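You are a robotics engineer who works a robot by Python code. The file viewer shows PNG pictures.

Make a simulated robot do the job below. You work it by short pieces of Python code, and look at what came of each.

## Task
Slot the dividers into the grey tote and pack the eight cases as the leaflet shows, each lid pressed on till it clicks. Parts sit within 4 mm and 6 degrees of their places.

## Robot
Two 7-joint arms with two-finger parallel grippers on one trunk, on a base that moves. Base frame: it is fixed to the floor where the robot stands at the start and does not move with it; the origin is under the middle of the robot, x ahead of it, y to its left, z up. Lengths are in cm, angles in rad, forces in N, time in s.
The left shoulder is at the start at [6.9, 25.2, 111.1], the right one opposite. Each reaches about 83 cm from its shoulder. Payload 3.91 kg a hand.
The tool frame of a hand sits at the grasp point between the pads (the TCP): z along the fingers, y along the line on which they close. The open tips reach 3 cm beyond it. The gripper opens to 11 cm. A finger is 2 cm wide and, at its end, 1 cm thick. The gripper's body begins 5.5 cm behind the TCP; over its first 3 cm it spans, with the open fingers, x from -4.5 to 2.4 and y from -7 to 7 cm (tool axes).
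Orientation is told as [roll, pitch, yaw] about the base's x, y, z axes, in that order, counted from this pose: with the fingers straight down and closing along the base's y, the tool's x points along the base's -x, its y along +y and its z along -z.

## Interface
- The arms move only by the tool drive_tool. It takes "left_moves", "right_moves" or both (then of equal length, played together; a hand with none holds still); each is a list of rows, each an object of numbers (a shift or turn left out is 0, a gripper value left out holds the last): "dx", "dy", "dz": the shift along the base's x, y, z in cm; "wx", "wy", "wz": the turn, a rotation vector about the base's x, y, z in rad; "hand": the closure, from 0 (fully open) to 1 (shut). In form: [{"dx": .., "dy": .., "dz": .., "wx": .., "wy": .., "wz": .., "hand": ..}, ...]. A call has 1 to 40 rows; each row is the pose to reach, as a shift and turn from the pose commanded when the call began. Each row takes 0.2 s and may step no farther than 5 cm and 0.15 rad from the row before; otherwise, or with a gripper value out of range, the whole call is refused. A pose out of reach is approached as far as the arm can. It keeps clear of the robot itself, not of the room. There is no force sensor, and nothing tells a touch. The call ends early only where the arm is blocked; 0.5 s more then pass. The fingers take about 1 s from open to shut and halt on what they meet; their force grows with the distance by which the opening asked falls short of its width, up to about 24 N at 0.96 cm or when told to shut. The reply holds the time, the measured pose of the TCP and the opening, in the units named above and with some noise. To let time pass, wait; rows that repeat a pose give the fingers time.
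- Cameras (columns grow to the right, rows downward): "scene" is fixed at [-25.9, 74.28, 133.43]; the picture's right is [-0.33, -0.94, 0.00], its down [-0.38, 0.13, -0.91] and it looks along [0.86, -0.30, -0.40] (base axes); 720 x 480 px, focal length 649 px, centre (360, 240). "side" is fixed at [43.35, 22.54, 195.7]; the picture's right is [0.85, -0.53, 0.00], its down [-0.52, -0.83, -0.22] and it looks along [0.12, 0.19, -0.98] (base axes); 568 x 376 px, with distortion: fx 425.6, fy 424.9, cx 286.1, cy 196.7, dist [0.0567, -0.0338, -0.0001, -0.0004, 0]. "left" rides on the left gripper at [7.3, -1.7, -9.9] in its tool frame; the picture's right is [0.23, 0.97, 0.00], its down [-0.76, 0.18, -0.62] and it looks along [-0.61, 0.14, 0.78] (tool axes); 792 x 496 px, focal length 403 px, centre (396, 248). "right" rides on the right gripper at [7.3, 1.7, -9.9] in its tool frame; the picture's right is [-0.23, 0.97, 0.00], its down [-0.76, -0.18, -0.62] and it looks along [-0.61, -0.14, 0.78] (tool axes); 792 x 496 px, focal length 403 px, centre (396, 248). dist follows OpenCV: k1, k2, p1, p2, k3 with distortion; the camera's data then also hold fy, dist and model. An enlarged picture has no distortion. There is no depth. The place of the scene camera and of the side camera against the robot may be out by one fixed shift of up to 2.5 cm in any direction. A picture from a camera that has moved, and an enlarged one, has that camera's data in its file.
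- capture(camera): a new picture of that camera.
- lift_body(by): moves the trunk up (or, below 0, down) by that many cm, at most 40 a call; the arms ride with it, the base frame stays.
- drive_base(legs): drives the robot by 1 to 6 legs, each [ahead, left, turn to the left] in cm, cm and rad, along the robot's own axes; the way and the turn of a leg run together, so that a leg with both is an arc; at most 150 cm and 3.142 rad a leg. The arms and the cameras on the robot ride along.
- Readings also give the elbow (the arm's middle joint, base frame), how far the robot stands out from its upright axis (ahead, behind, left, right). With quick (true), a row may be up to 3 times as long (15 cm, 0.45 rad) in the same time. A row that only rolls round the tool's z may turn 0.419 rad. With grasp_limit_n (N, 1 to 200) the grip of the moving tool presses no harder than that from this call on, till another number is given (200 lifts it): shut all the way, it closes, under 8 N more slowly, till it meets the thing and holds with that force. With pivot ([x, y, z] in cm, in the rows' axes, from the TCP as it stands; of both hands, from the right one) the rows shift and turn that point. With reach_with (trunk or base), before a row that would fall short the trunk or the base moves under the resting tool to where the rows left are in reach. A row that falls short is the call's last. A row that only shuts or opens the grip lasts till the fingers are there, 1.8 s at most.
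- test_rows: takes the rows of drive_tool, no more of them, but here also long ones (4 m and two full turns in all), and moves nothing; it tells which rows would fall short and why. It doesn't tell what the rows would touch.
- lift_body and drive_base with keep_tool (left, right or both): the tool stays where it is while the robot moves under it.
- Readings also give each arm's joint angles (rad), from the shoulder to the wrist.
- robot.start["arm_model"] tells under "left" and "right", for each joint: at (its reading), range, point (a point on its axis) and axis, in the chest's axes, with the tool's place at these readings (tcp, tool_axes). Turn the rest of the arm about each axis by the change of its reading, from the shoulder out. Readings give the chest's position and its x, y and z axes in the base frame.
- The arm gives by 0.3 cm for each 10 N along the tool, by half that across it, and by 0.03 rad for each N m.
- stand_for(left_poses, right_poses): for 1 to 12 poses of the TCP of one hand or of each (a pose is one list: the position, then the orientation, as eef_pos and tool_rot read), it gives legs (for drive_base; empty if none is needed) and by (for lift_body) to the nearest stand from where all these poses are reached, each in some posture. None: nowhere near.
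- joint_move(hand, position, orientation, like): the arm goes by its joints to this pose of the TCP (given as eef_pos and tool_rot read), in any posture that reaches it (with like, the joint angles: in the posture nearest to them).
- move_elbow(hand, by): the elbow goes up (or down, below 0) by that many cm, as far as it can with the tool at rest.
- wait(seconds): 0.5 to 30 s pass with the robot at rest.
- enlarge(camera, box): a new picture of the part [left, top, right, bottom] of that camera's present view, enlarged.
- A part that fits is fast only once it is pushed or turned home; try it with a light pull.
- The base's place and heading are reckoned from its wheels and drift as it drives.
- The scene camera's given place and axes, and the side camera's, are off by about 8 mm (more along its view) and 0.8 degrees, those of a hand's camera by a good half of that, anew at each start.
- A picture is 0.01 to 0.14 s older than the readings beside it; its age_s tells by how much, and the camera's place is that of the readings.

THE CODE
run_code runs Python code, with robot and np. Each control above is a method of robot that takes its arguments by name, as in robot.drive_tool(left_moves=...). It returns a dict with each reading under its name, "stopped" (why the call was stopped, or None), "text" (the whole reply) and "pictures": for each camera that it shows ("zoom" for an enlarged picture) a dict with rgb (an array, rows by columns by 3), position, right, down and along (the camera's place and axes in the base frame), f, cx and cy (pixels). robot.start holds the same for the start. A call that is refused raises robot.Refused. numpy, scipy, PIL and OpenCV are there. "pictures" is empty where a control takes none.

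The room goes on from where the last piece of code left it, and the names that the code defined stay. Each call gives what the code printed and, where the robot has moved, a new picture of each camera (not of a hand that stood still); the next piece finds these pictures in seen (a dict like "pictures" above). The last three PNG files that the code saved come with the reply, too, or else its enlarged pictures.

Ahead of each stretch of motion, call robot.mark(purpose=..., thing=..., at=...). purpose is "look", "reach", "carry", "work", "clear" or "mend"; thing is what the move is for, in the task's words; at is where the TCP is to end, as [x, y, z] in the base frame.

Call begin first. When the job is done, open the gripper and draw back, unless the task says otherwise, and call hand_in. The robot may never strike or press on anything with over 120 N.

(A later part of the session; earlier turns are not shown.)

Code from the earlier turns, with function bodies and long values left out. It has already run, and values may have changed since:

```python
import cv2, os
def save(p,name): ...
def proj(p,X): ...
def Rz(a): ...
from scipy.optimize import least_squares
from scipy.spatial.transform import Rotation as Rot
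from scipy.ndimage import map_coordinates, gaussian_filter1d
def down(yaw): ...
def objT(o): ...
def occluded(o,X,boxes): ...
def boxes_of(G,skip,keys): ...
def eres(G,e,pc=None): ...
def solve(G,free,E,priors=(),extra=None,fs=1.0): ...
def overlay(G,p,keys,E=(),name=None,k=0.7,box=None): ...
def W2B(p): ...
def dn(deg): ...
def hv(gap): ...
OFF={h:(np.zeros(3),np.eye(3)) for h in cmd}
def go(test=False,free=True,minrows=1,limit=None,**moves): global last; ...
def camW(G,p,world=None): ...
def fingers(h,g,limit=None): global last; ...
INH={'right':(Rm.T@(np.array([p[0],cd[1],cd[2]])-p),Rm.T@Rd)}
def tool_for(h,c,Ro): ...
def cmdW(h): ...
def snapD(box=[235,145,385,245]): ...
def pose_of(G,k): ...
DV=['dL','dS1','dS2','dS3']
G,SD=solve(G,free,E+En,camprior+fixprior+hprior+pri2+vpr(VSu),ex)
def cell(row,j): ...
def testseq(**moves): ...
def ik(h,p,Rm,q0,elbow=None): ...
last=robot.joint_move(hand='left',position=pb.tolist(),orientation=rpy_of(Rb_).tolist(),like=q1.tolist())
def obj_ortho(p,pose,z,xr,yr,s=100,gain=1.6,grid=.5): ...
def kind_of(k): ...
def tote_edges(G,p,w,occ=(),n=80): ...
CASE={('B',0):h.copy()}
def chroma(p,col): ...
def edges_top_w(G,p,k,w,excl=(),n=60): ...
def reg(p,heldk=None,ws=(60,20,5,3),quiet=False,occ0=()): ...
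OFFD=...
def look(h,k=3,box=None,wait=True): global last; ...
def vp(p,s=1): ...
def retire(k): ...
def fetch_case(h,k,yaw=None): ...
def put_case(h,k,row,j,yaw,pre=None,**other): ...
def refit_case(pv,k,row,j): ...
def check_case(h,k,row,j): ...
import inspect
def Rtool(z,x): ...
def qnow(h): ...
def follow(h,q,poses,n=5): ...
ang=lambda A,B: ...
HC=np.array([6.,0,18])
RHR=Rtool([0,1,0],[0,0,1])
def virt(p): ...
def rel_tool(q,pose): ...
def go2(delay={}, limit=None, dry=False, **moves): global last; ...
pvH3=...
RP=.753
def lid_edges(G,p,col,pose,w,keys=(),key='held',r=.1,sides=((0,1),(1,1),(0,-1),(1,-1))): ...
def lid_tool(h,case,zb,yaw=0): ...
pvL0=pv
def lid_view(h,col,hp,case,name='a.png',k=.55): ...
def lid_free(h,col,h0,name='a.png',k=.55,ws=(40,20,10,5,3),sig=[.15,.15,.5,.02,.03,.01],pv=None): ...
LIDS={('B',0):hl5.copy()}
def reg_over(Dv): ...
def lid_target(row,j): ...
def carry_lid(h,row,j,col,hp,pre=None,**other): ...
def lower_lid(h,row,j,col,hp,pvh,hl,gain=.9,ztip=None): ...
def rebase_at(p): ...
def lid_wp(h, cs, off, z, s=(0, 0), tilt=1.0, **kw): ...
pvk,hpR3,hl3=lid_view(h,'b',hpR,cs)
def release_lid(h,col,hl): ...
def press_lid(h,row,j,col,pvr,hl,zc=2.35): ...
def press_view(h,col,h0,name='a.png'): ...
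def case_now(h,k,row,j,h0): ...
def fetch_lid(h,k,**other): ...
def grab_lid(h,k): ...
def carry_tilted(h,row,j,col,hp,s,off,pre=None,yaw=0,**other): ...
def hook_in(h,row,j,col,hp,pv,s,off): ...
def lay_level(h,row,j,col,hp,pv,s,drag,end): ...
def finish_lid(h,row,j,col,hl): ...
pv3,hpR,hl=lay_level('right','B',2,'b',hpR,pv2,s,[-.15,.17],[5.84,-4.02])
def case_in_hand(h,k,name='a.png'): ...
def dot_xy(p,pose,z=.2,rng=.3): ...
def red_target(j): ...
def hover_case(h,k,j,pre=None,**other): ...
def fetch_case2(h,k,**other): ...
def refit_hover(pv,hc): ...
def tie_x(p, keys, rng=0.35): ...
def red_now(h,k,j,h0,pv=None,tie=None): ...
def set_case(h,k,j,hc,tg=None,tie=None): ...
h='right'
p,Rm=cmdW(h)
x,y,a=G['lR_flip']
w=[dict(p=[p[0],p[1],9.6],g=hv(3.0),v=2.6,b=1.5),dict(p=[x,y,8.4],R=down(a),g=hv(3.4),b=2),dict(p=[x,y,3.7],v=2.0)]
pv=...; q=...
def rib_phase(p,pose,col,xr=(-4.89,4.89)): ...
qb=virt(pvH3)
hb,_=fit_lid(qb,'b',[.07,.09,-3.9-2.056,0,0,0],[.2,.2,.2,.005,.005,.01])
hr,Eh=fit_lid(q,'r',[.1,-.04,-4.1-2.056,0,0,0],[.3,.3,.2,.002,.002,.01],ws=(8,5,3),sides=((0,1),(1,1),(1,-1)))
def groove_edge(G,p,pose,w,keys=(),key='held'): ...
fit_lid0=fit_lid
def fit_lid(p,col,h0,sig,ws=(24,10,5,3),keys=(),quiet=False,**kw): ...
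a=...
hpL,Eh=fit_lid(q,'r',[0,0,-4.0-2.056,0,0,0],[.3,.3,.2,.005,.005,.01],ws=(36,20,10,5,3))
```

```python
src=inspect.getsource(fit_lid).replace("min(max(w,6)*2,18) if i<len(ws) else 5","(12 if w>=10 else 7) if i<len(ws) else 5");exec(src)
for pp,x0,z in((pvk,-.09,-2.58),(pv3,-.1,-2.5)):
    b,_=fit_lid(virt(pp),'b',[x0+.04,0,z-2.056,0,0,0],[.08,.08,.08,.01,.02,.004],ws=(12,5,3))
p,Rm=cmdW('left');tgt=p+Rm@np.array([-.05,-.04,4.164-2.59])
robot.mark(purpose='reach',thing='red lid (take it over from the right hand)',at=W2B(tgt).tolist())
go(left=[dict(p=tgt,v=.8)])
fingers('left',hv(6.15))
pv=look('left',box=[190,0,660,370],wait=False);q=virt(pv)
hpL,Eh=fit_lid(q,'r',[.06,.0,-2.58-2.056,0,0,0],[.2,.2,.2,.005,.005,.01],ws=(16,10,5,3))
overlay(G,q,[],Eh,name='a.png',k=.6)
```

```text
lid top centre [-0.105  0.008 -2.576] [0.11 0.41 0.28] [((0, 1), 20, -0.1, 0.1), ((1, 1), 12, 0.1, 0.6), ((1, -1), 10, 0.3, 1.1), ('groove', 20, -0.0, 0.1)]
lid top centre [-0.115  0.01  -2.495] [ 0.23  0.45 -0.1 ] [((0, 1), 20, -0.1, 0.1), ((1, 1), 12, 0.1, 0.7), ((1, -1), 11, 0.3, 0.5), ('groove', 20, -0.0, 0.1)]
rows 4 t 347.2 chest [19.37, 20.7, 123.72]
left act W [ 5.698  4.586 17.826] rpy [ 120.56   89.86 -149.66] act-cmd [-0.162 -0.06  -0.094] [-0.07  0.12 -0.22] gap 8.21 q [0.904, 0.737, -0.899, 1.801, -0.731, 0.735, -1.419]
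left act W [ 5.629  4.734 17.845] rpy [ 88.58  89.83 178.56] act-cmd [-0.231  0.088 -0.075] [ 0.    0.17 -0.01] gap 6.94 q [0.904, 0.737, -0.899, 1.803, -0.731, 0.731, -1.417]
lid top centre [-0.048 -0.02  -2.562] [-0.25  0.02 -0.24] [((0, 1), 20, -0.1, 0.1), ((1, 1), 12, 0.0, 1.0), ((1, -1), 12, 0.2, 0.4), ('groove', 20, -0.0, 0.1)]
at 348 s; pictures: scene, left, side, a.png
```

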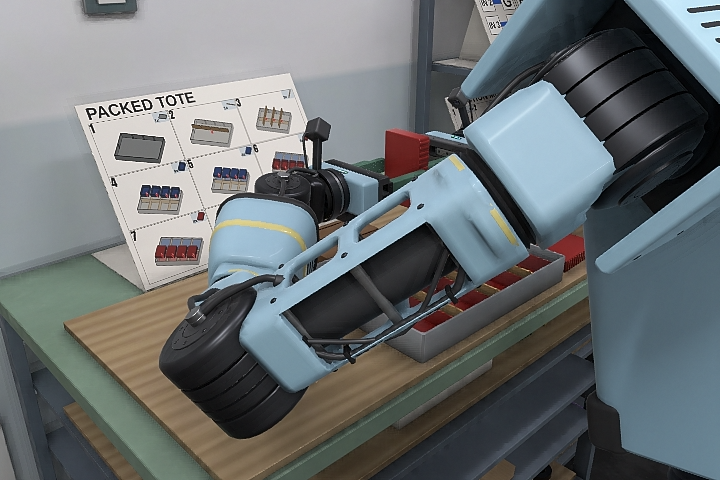

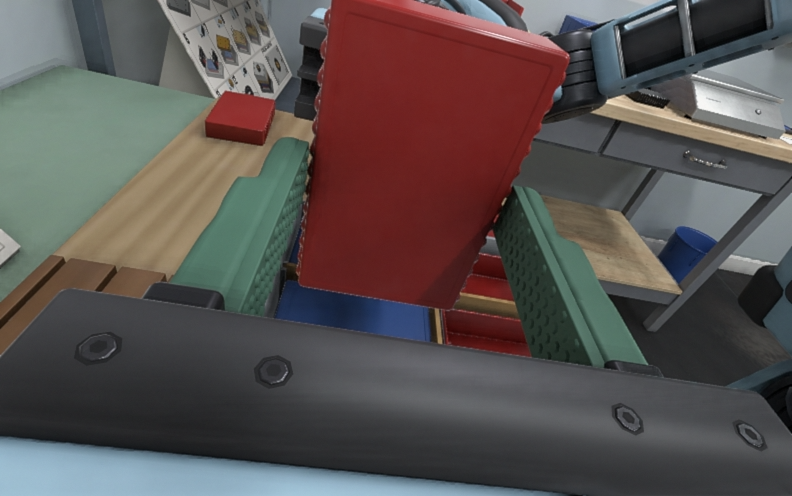

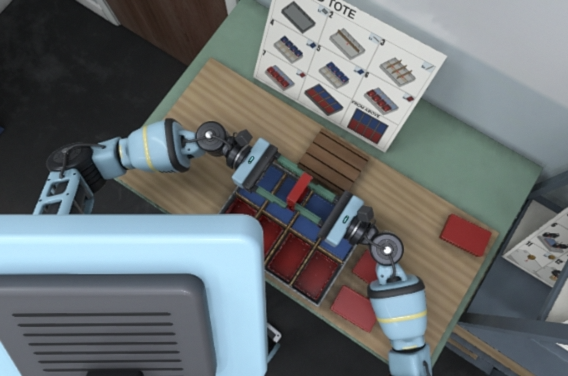

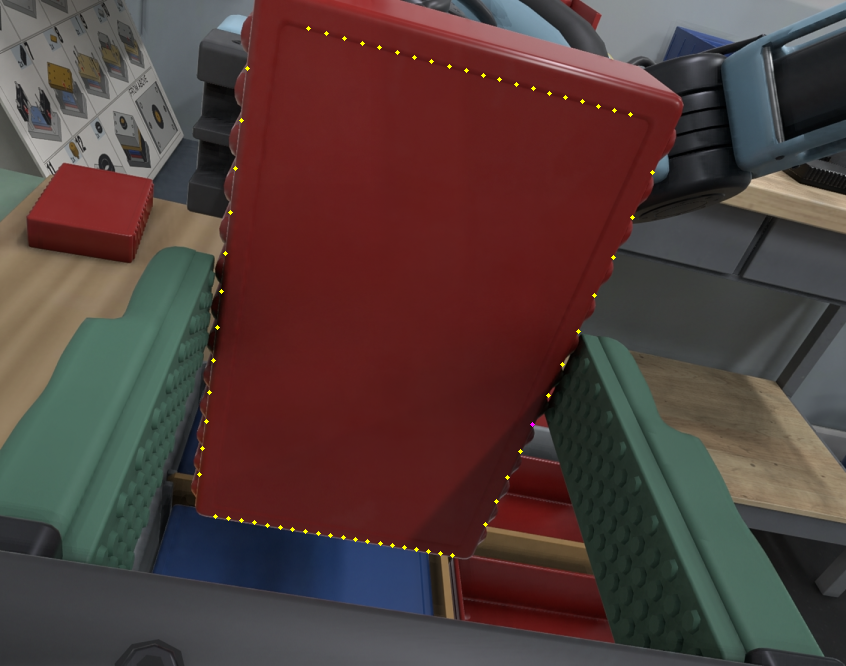

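```python
robot.mark(purpose='clear',thing='red lid',at=W2B(HC+[0,-5,0]).tolist())
fingers('right',hv(3.4))
INH['left']=rel_tool(q,hpL)
s=np.array([1,-1]);cs=lid_target('R',0);pl,Rl=cmdW('left');pr,Rr_=cmdW('right')
Rt_=Rot.from_rotvec(np.radians([-3.7*s[1],2.4*s[0],0])).as_matrix();pt,Rt=tool_for('left',[cs[0],cs[1],3.9],Rz(cs[5])@Rt_)
pre=[dict(p=pl+[0,2.0,0],b=2.0),dict(p=pt+[.4,-.3,5.5],R=Rt,b=2.5)]
x,y,a=G['lR2'];a-=np.pi
wr=[dict(p=pr+[0,-3.5,0],v=2.2,b=2.0),dict(p=[x,y,9.5],R=down(a),g=hv(8.3),b=2.0),dict(p=[x,y,5.9],v=2.0)]
pv1,hpL,hl=carry_tilted('left','R',0,'r',hpL,s,[.04,-.03],pre=pre,right=wr)
print('R1 dot',dot_xy(pv1,CASE[('R',1)]))
```

```text
right act W [ 6.093 -1.658 17.994] rpy [109.99  89.88  20.11] act-cmd [ 0.063 -0.338 -0.026] [ 0.04 -0.11  0.11] gap 3.36 q [0.934, 0.534, -0.888, 1.71, -0.906, 0.789, -1.307]
every row is in reach
rows 21 t 353.0 chest [19.39, 20.71, 123.69]
left act W [-5.637 11.765  8.451] rpy [4.   2.14 0.09] act-cmd [-0.14   0.054 -0.022] [ 0.04 -0.21  0.09] gap 6.94 q [1.484, 0.63, -1.508, 2.201, -1.827, 1.688, -1.543]
right act W [  3.128 -24.3     5.872] rpy [ -0.14   0.29 -91.83] act-cmd [ 0.04  -0.152 -0.048] [0.3  0.13 0.12] gap 8.28 q [1.468, 0.857, -1.471, 1.943, -1.841, 1.494, -0.496]
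lid top centre [-0.052 -0.02  -2.566] [-0.24  0.04 -0.2 ] [((0, 1), 20, -0.0, 0.1), ((1, 1), 12, 0.0, 0.6), ((1, -1), 12, 0.0, 0.4), ('groove', 20, -0.1, 0.2)]
reg [ 0.198 -0.004 -0.006 -0.     0.    -0.002] sd [0.025 0.016 0.014 0.001 0.001 0.001] [('dL', 12, 0.1), ('dL', 11, 0.2), ('dS1', 7, -0.8), ('dS1', 24, -0.4), ('dS2', 30, -0.8), ('dS2', 28, -1.1), ('tote', 14, -0.3)] 
tool [-5.44  11.748  8.451] [3.98 2.17 0.02]
lid [-5.669 12.04   3.844] [ 3.73  2.22 -0.18] case [-5.677 12.061  0.282] -0.32 tips z 5.451
R1 dot [-0.02 -0.04]
at 354 s; pictures: scene, right, left, side, a.png
```

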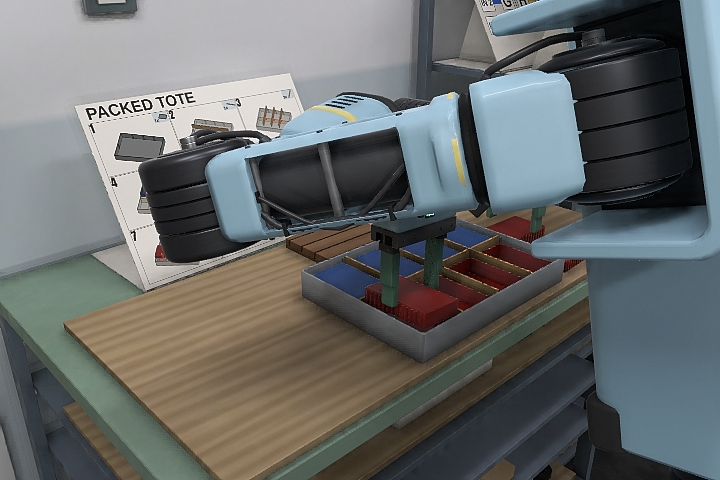

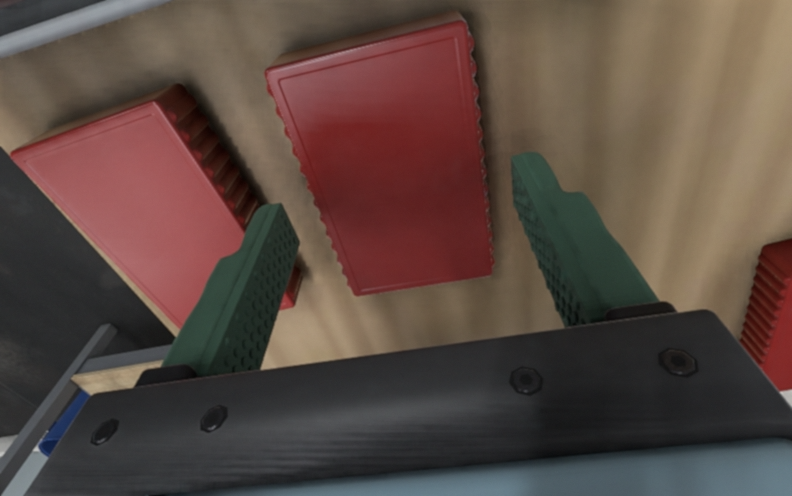

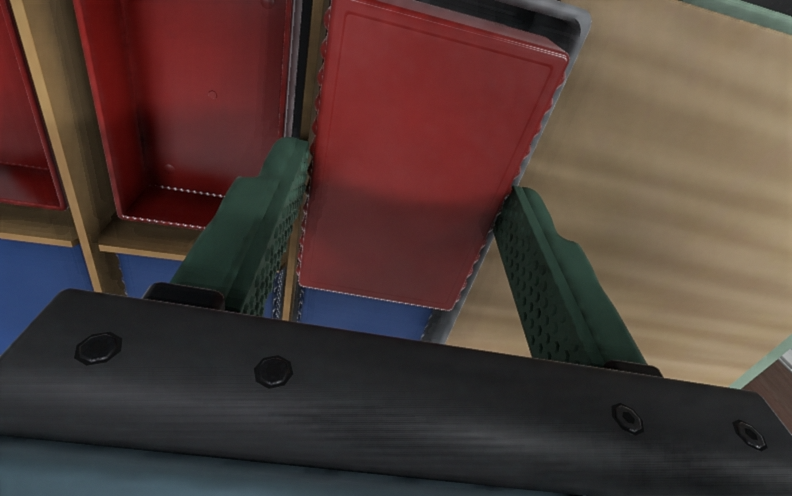

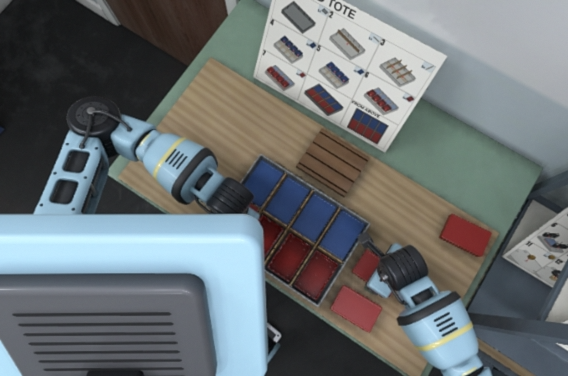

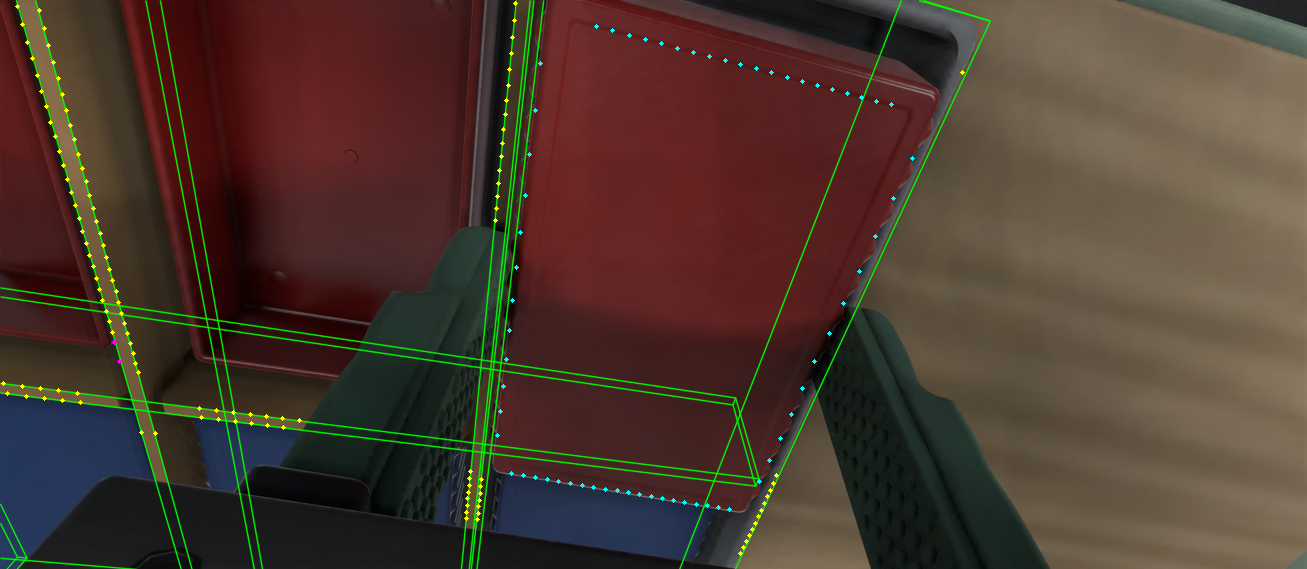

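```python
pv2,hpL,hl=hook_in('left','R',0,'r',hpL,pv1,s,[.10,-.10])
print('R1 dot',dot_xy(pv2,CASE[('R',1)]))
```

```text
rows 5 t 354.6 chest [19.39, 20.7, 123.69]
left act W [-5.542 11.614  7.933] rpy [3.97 2.12 0.16] act-cmd [-0.15  -0.021  0.034] [ 0.04 -0.42  0.22] gap 6.94 q [1.477, 0.627, -1.515, 2.192, -1.84, 1.681, -1.546]
lid top centre [-0.055 -0.019 -2.557] [-0.29  0.11 -0.21] [((0, 1), 20, -0.0, 0.1), ((1, 1), 12, 0.5, 1.6), ((1, -1), 12, 0.3, 0.4), ('groove', 20, -0.0, 0.2)]
reg [ 0.175  0.087  0.04   0.     0.002 -0.003] sd [0.022 0.015 0.009 0.001 0.001 0.001] [('dL', 11, 0.2), ('dL', 10, 0.2), ('dS1', 22, -0.2), ('dS2', 29, -1.0), ('dS2', 25, -1.3), ('tote', 39, -0.2)] 
tool [-5.377 11.686  7.941] [3.98 2.22 0.03]
lid [-5.615 11.976  3.343] [ 3.68  2.34 -0.17] case [-5.677 12.061  0.282] -0.32 tips z 4.941
R1 dot [-0.02 -0.04]
at 355 s; pictures: scene, left, side, a.png
```

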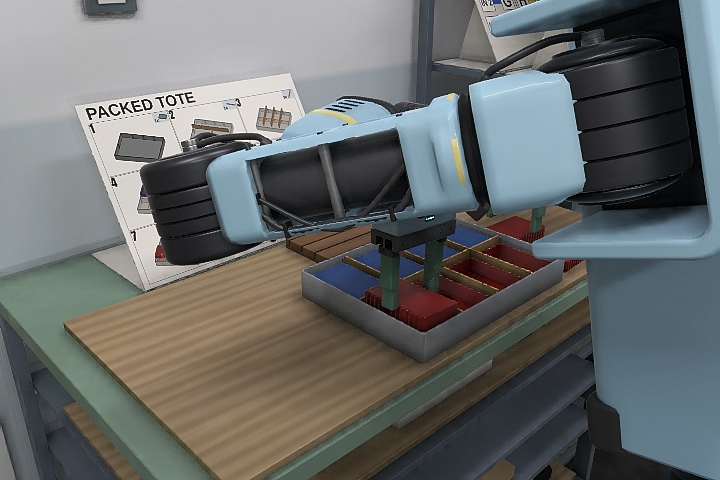

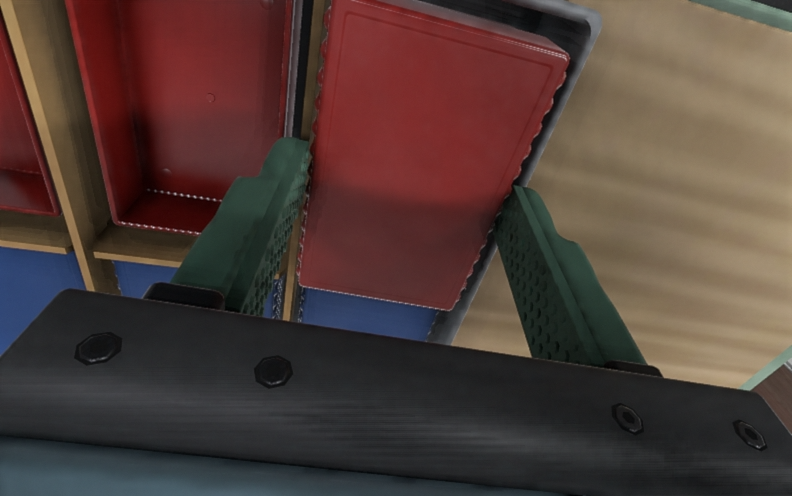

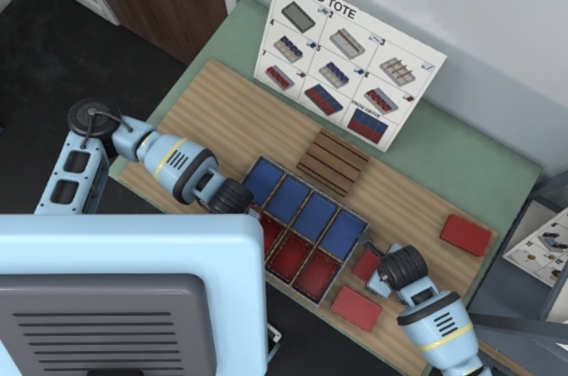

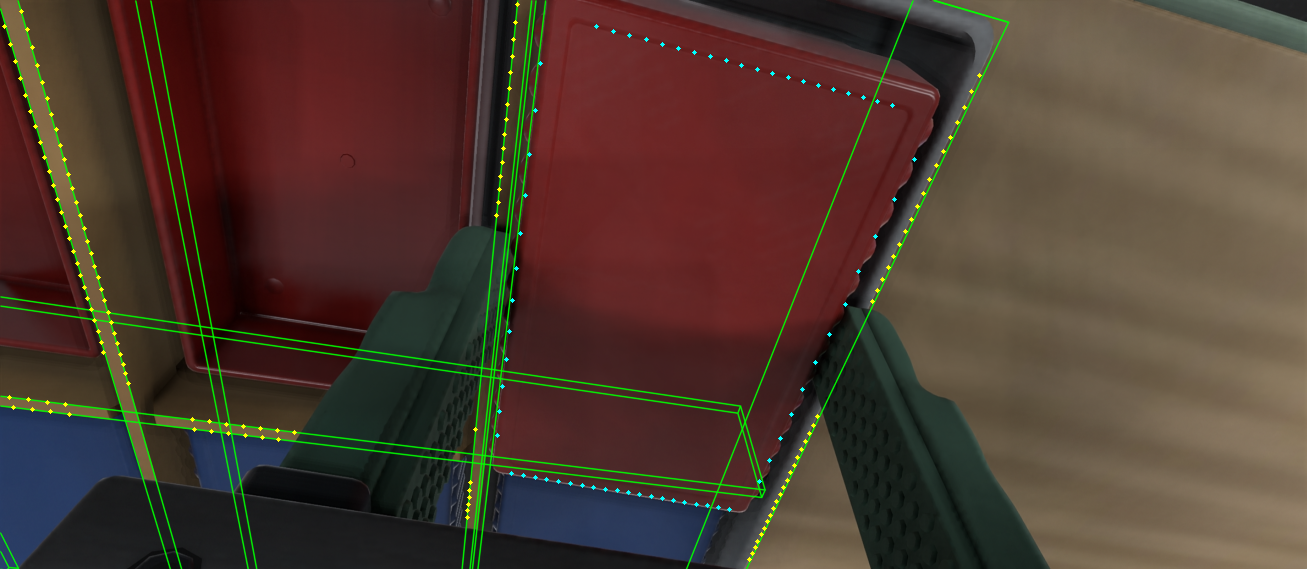

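```python
pv3,hpL,hl=lay_level('left','R',0,'r',hpL,pv2,s,[-.15,.17],[-5.80,12.19])
```

```text
rows 9 t 357.0 chest [19.37, 20.69, 123.7]
left act W [-5.943 12.111  7.37 ] rpy [ 0.6   0.26 -0.35] act-cmd [-0.179 -0.034  0.04 ] [ 0.36  0.05 -0.16] gap 6.94 q [1.449, 0.682, -1.515, 2.244, -1.901, 1.62, -1.56]
lid top centre [-0.051 -0.02  -2.569] [-0.27 -0.03 -0.18] [((0, 1), 20, -0.1, 0.1), ((1, 1), 12, 0.1, 1.0), ((1, -1), 12, 0.2, 0.3), ('groove', 20, -0.1, 0.1)]
reg [ 0.171  0.095 -0.016  0.     0.001 -0.003] sd [0.022 0.012 0.009 0.001 0.001 0.001] [('dL', 11, 0.2), ('dL', 12, 0.2), ('dS1', 26, -0.5), ('dS1', 19, -1.2), ('dS2', 29, -0.8), ('dS2', 24, -1.3), ('tote', 35, -0.0)] 
tool [-5.774 12.182  7.347] [ 0.63  0.32 -0.49]
lid [-5.85  12.204  2.723] [ 0.36  0.3  -0.67] case [-5.677 12.061  0.282] -0.32 tips z 4.347
at 358 s; pictures: scene, left, side, a.png
```

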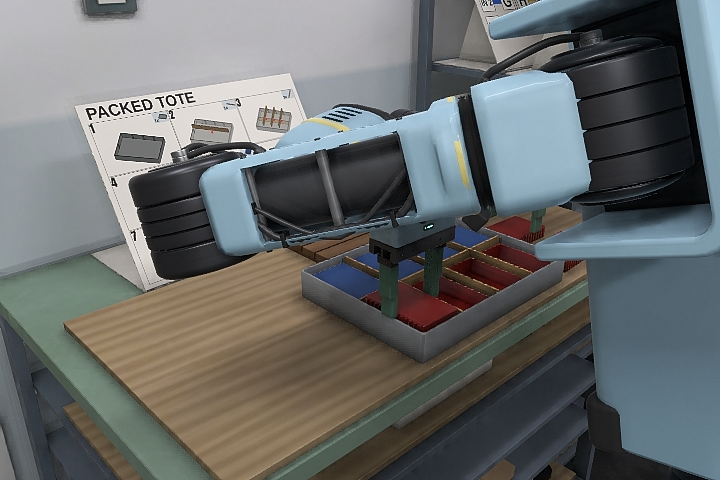

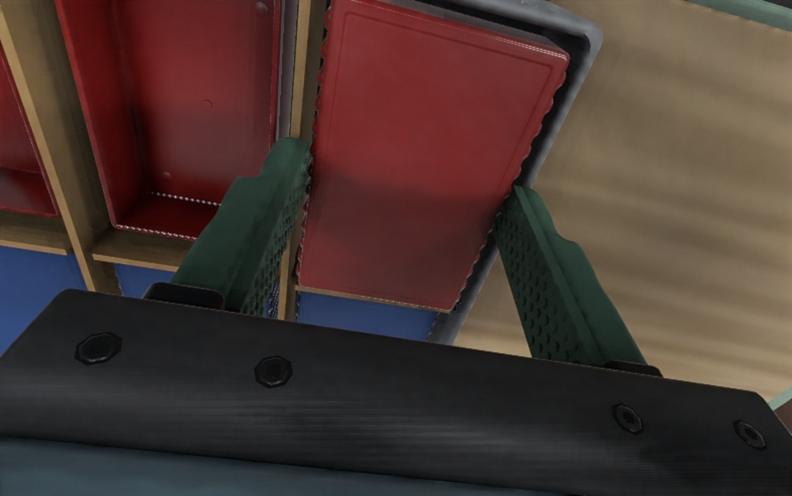

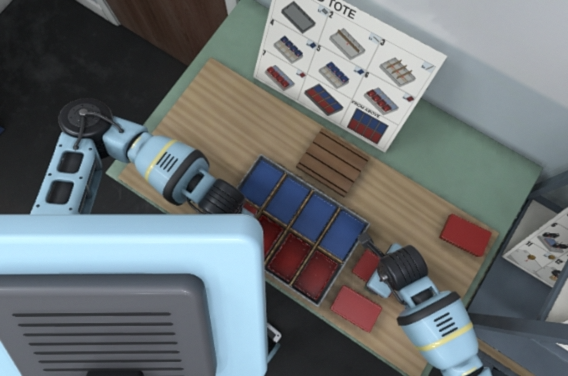

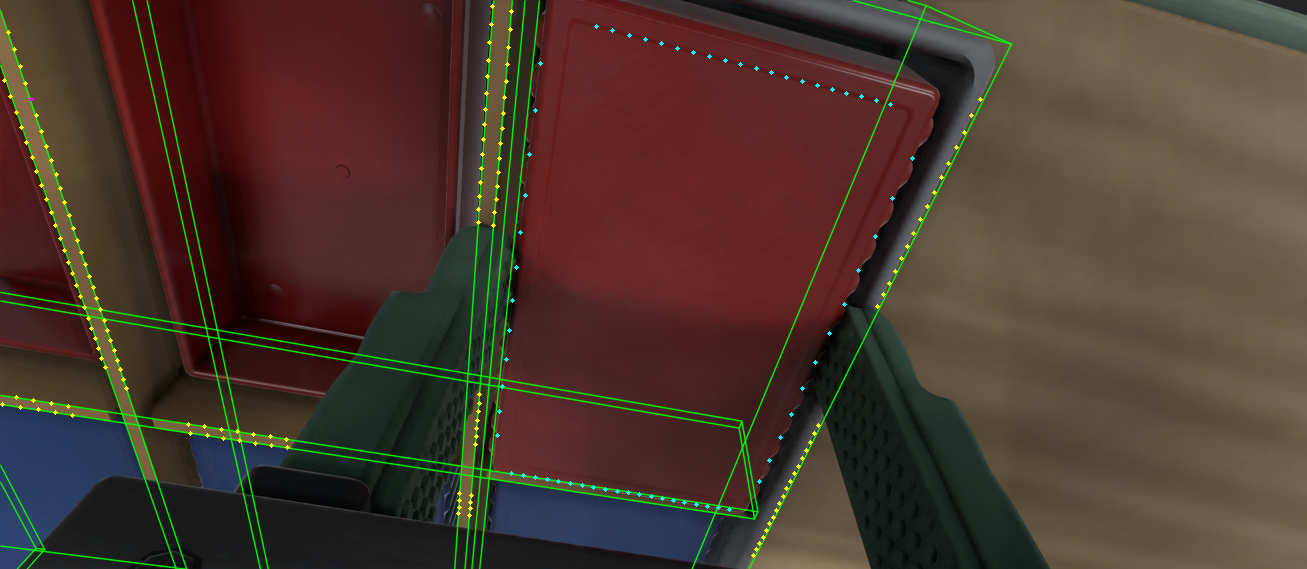

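```python
pvp,hl6=finish_lid('left','R',0,'r',hl)
```

```text
left act W [-5.893 12.065  7.384] rpy [ 0.45  0.19 -0.27] act-cmd [-0.129 -0.079  0.054] [ 0.21 -0.02 -0.08] gap 7.55 q [1.449, 0.682, -1.513, 2.244, -1.901, 1.618, -1.56]
reg [ 0.132 -0.031 -0.046  0.001 -0.001 -0.001] sd [0.021 0.01  0.009 0.001 0.001 0.   ] [('dL', 26, 0.2), ('dL', 25, 0.3), ('dS1', 37, -0.8), ('dS1', 30, -1.1), ('dS2', 30, -0.9), ('dS2', 25, -1.3), ('tote', 36, 0.0)] 
tool [-5.752 12.036  7.346] [ 0.51  0.15 -0.34]
lid top centre [-6.036 12.146  3.784] [-0.05  0.62 -1.3 ] [((0, 1), 20, 0.0, 0.1), ((1, 1), 6, 0.4, 1.7), ((1, -1), 12, 0.1, 0.4), ('groove', 16, 0.1, 0.4)]
rows 9 t 360.1 chest [19.37, 20.82, 123.71]
left act W [-6.089 12.183  6.328] rpy [-0.28 -0.17 -1.2 ] act-cmd [-0.011 -0.072  0.994] [-0.02 -0.23 -0.05] gap 3.66 q [1.426, 0.695, -1.527, 2.248, -1.937, 1.592, -1.581]
reg [ 0.039 -0.     0.019  0.006  0.    -0.005] sd [0.055 0.024 0.051 0.001 0.002 0.001] [('dL', 27, 0.5), ('dL', 27, 0.1), ('dS1', 11, -0.4)] 
tool [-6.026 12.198  6.361] [ 0.02 -0.12 -1.48]
lid top centre [-6.102 12.149  3.332] [-0.03 -0.63 -1.24] [('groove', 19, -0.2, 0.8)]
tips z 3.361 cmd 2.350 force ~34 N
off cell [-0.26  -0.044]
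at 361 s; pictures: scene, left, side, a.png
```

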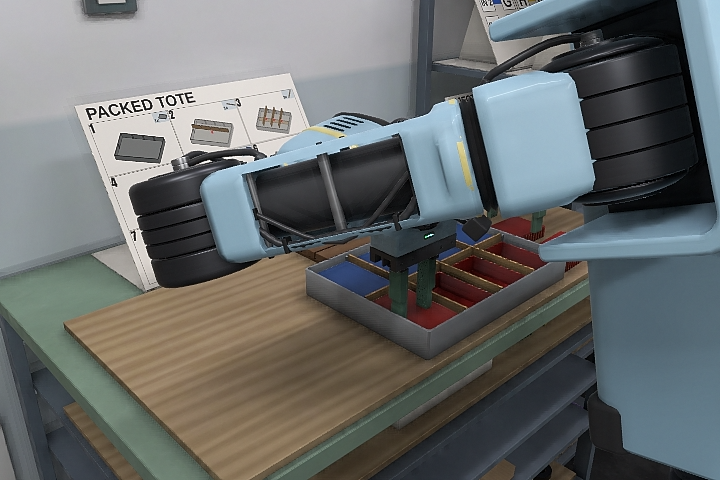

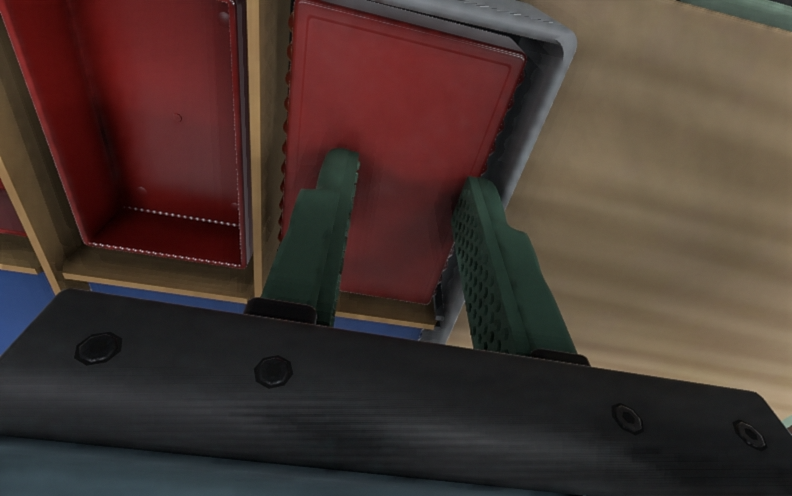

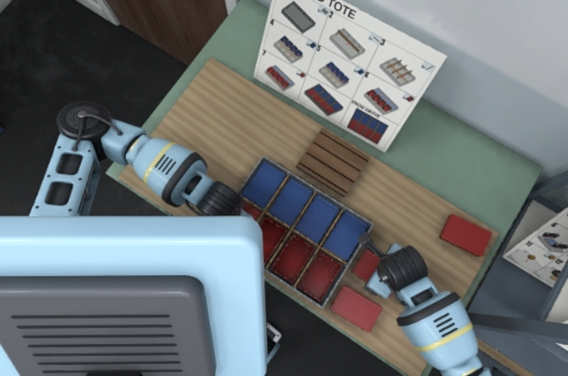

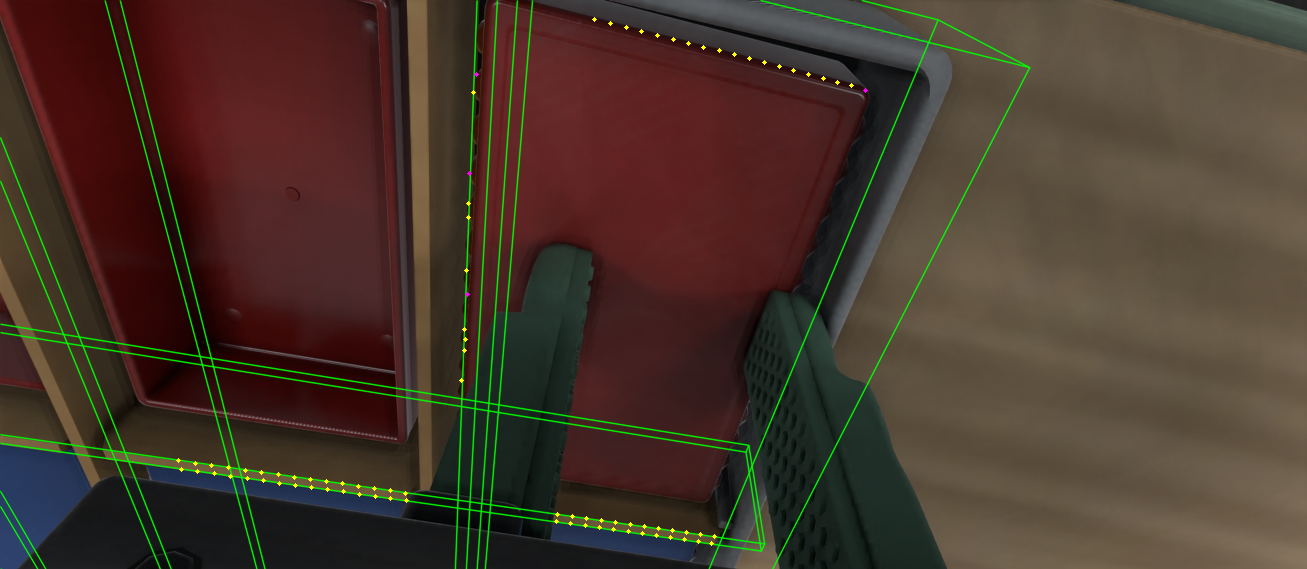

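```python
Dv3=snapD([225,145,390,312]);Dv3['vk']='v_D3';G['v_D3']=G['v_D2'].copy()
def move_tote(dx,dy,da,about=(0,0)):
    Q=Rz(da)[:2,:2];ab=np.array(about,float)
    def mv(o,i):
        o=o.copy();o[:2]=Q@(o[:2]-ab)+ab+[dx,dy];o[i]+=da;return o
    G['tote']=mv(G['tote'],2)
    for k in DV: G[k]=mv(G[k],5)
    for D_ in(CASE,LIDS):
        for k in D_: D_[k]=mv(D_[k],5)
keep=({k:G[k].copy() for k in DV+['tote']},{k:v.copy() for k,v in CASE.items()},{k:v.copy() for k,v in LIDS.items()})
a=obj_ortho(Dv3,[0,0,0,0,0,0],4.1,(-14,14),(-20,18),s=28,gain=1.6,grid=2)
for k in DV+['tote']:
    Rm,c=objT(pose_of(G,k));d=G['dim_'+kind_of(k)];P=np.array([[sx*d[0]/2,sy*d[1]/2,0] for sx,sy in((1,1),(1,-1),(-1,-1),(-1,1))])@Rm.T+c
    cv2.polylines(a,[np.stack([(P[:,0]+14)*28,(18-P[:,1])*28],1).round().astype(np.int32)],True,(0,255,0),1)
save(a,'a.png')
```

```text
at 361 s; pictures: a.png
```

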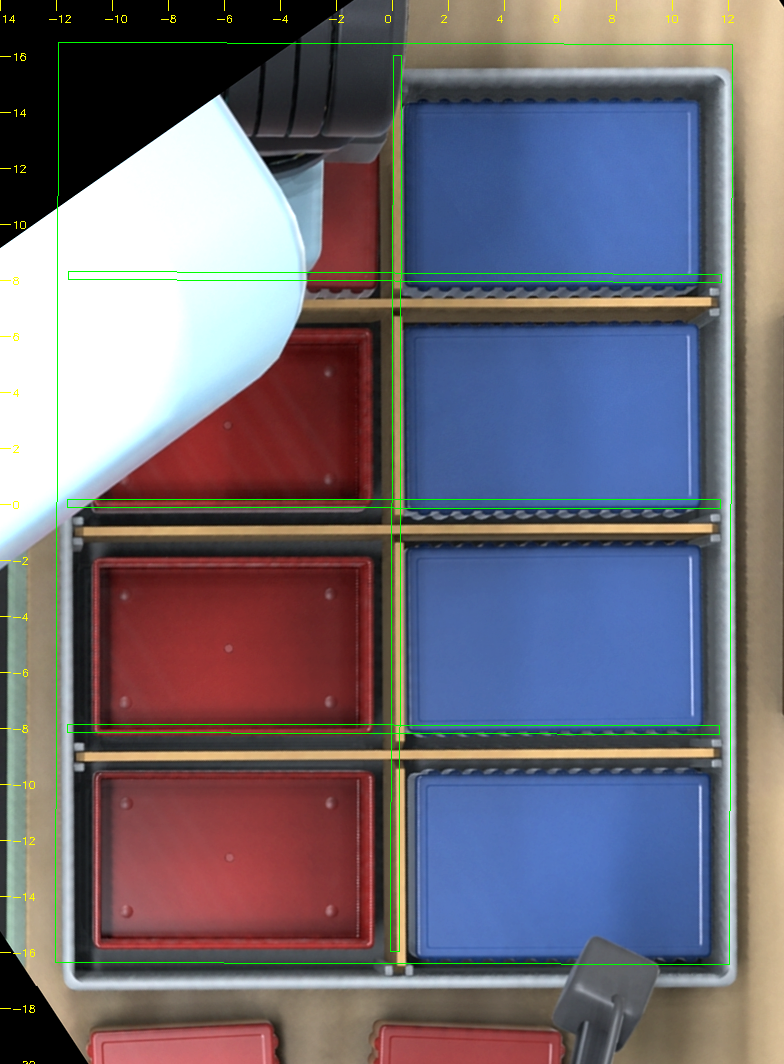

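```python
move_tote(.07,-.88,.0095)
def track_tote(Dv):
    # fit the view to the model, then hand the difference to the tote
    v0=G[Dv['vk']].copy();c0=camW(G,Dv);reg_over(Dv);c1=camW(G,Dv);G[Dv['vk']]=v0
    P=np.array([[0,-10,4.1],[0,10,4.1],[8,0,4.1],[-8,0,4.1]],float);uv=proj(c1,P);out=[]
    for u in uv:
        r=least_squares(lambda x:proj(c0,np.array([[x[0],x[1],4.1]]))[0]-u,[0,0]);out.append(r.x)
    out=np.array(out);a=P[:,:2]-P[:,:2].mean(0);b=out-out.mean(0);da=np.arctan2((a[:,0]*b[:,1]-a[:,1]*b[:,0]).sum(),(a*b).sum());d=out.mean(0)-P[:,:2].mean(0)
    move_tote(d[0],d[1],da);print('tote moved',d,np.degrees(da).round(2),'->',G['tote'])
G['v_D3']=np.zeros(6);track_tote(Dv3);G['v_D3']=np.zeros(6);reg_over(Dv3)
G[pvp['vk']]=pvp['v0'].copy()
h0=np.r_[cell('R',0)[:2],1.34,0,0,G['tote'][2]]
Ev=reg(pvp,None,occ0=[(h0,G['dim_lid'])]);print('R1 dot',dot_xy(pvp,CASE[('R',1)]))
hl6,Eh=fit_lid(pvp,'r',h0,[.2,.2,.3,.02,.03,.02],ws=(30,15,8,4,3),keys=DV+['tote']);print('off cell',hl6[:2]-cell('R',0)[:2],np.degrees(hl6[5]-G['tote'][2]))
overlay(G,pvp,['tote']+DV,Ev+Eh,k=.55,name='a.png')
save(obj_ortho(pvp,h0,2.056,(-6.3,6.3),(-4.4,4.4),s=90,gain=2),'b.png')
```

```text
[-0.051  0.087 -0.059  0.     0.001 -0.003] [('dL', 64, -0.74), ('dL', 64, 0.42), ('dS1', 46, -0.21), ('dS1', 46, -0.63), ('dS2', 74, -1.98), ('dS2', 74, -0.14), ('dS3', 74, -0.9), ('tote', 229, 0.15)]
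tote moved [ 0.114 -0.048] 0.17 -> [ 0.246 -0.885  0.009]
[ 0.083  0.004 -0.059  0.     0.001  0.   ] [('dL', 64, -0.74), ('dL', 64, 0.42), ('dS1', 46, -0.21), ('dS1', 46, -0.64), ('dS2', 74, -1.98), ('dS2', 74, -0.14), ('dS3', 74, -0.91), ('tote', 229, 0.15)]
reg [ 0.053  0.034  0.019 -0.    -0.001 -0.001] sd [0.024 0.01  0.011 0.001 0.001 0.001] [('dL', 24, 0.2), ('dL', 24, 0.2), ('dS1', 37, -0.4), ('dS1', 32, -0.9), ('dS2', 15, -0.6), ('dS2', 9, -0.7), ('tote', 25, -0.1)] 
tool [-6.004 12.206  6.362] [-0.3  -0.22 -1.26]
R1 dot [-0.01  0.  ]
lid top centre [-5.702 11.209  3.358] [-0.53 -0.08 -0.85] [((0, 1), 12, -0.2, 0.2), ((1, 1), 8, 0.4, 0.8), ((1, -1), 10, 0.2, 0.4), ('groove', 20, -0.0, 0.3)]
off cell [ 0.085 -0.001] -1.3689987122216962
at 361 s; pictures: a.png, b.png
```

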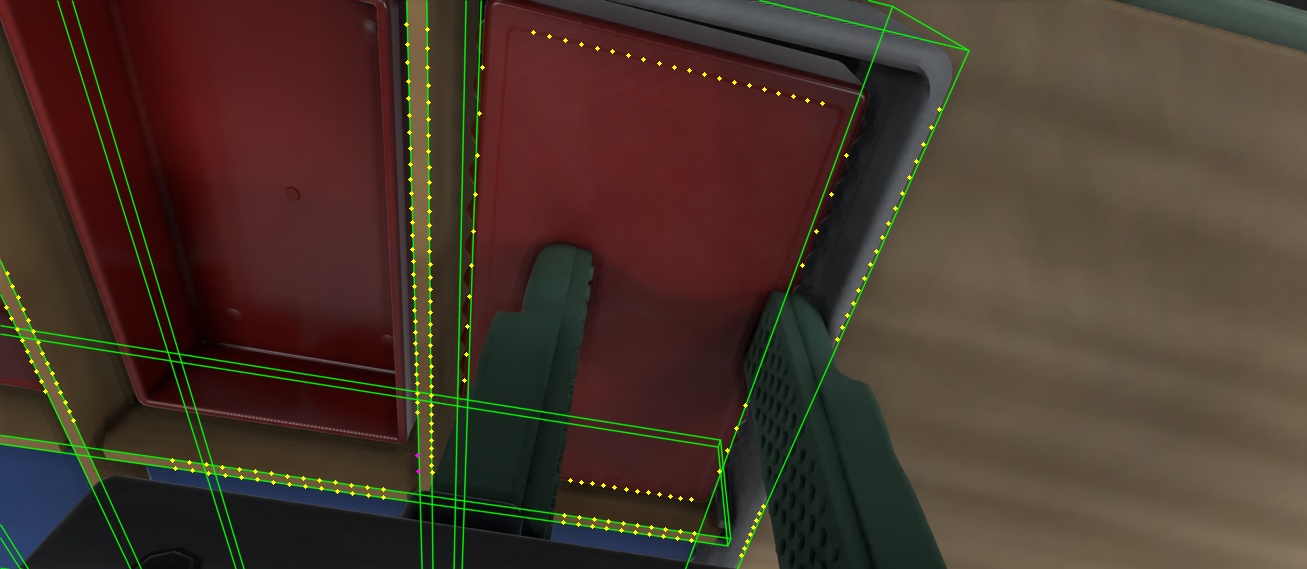

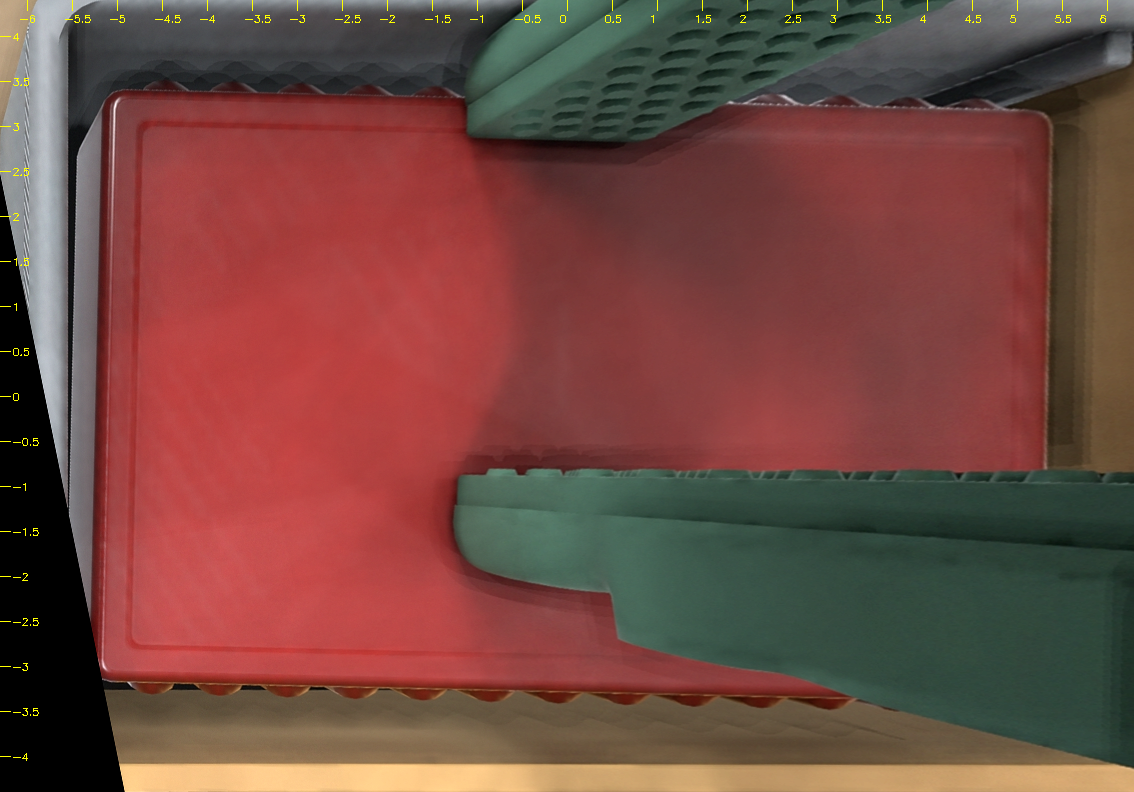

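```python
LIDS[('R',0)]=hl6.copy()
for j in(1,2,3): print(j,'overhead dot',dot_xy(Dv3,CASE[('R',j)]),CASE[('R',j)][:2]-cell('R',j)[:2])
print('before, back row',[dot_xy(D1,c) for D1,c in ()])
pl,Rl=cmdW('left')
wl=[dict(p=[pl[0],pl[1],6.55],v=.8,b=.1),dict(p=[pl[0],pl[1]-.35,7.2],v=1.0,b=.2),dict(p=[pl[0],pl[1]-.35,11],v=2.6,b=2),dict(p=[0,32,17],R=dn(30),g=0.0)]
robot.mark(purpose='clear',thing='red lid',at=W2B([0,32,17]).tolist())
if testseq(left=wl): go2(left=wl)
OFF['left']=OFFD['left']
robot.mark(purpose='reach',thing='red lid',at=W2B([G['lR2'][0],G['lR2'][1],4.65]).tolist())
def grab_lid(h,k):
    col=k[1].lower();pv=look(h,box=[150,0,600,350]);q=virt(pv);best=None
    for dx in(-.15,0,.15,.3):
        hp,Eh=fit_lid(q,col,[dx,0,-5.9,0,0,0],[.2,.2,.2,.002,.002,.02],ws=(20,10,5,3),quiet=True);sc=sum((abs(eres(G,e))<.8).sum() for e in Eh)-20*abs(np.degrees(hp[4]))
        if best is None or sc>best[0]: best=(sc,hp,Eh)
    sc,hp,Eh=best;G['held']=hp.copy();print('on table',hp[:3]+[0,0,2.056],np.degrees(hp[3:]).round(2),round(sc))
    if len(Eh)<4 or max(abs(np.median(eres(G,e))) for e in Eh)>1.5 or abs(hp[2]+5.9)>.3:
        overlay(G,q,[],Eh,name='a.png',k=.6);print('check the fit');return None
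    p,Rm=cmdW(h);tg=p+Rm@np.array([-hp[0]*.6,hp[1]*.8,-(hp[2]+2.056)-2.60])
    go(**{h:[dict(p=tg,v=.7)]});fingers(h,hv(6.15))
    pv=look(h,box=[150,0,620,370],wait=False);q=virt(pv);best=None
    for dx in(-.15,0,.15):
        hp,Eh=fit_lid(q,col,[dx,0,-2.6-2.056,0,0,0],[.2,.2,.2,.002,.002,.02],ws=(16,10,5,3),quiet=True);sc=sum((abs(eres(G,e))<.8).sum() for e in Eh)-20*abs(np.degrees(hp[4]))
        if best is None or sc>best[0]: best=(sc,hp,Eh)
    sc,hp,Eh=best;G['held']=hp.copy();print('in hand',hp[:3]+[0,0,2.056],np.degrees(hp[3:]).round(2),round(sc))
    INH[h]=rel_tool(q,hp);retire(k);overlay(G,q,[],Eh,name='b.png',k=.6);return hp
hpR=grab_lid('right','lR2')
```

```text
1 overhead dot [-0.05  0.04] [0.189 0.057]
2 overhead dot [-0.06  0.07] [ 0.189 -0.13 ]
3 overhead dot [-0.06  0.15] [0.189 0.152]
before, back row []
every row is in reach
rows 11 t 363.3 chest [19.36, 20.8, 123.66]
left act W [-0.153 32.234 17.054] rpy [-0.43  0.06 29.91] act-cmd [-0.141  0.125  0.069] [-0.14 -0.22 -0.24] gap 10.99 q [1.559, 1.255, -1.276, 2.166, -1.606, 1.649, -1.682]
on table [ 0.026 -0.035 -3.947] [ 0.07 -0.24 -0.19] 56
rows 4 t 364.8 chest [19.35, 20.8, 123.66]
right act W [  3.01  -24.162   4.619] rpy [ -0.01   0.28 -91.89] act-cmd [-0.049  0.001  0.046] [ 0.28 -0.    0.07] gap 8.28 q [1.443, 0.853, -1.484, 1.929, -1.864, 1.471, -0.501]
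right act W [  3.013 -24.152   4.589] rpy [ -0.01   0.28 -91.89] act-cmd [-0.046  0.011  0.016] [0.28 0.   0.06] gap 6.93 q [1.443, 0.853, -1.484, 1.927, -1.866, 1.471, -0.499]
in hand [ 0.021  0.012 -2.577] [ 0.06 -0.24 -0.11] 56
at 365 s; pictures: scene, right, left, side, b.png
```

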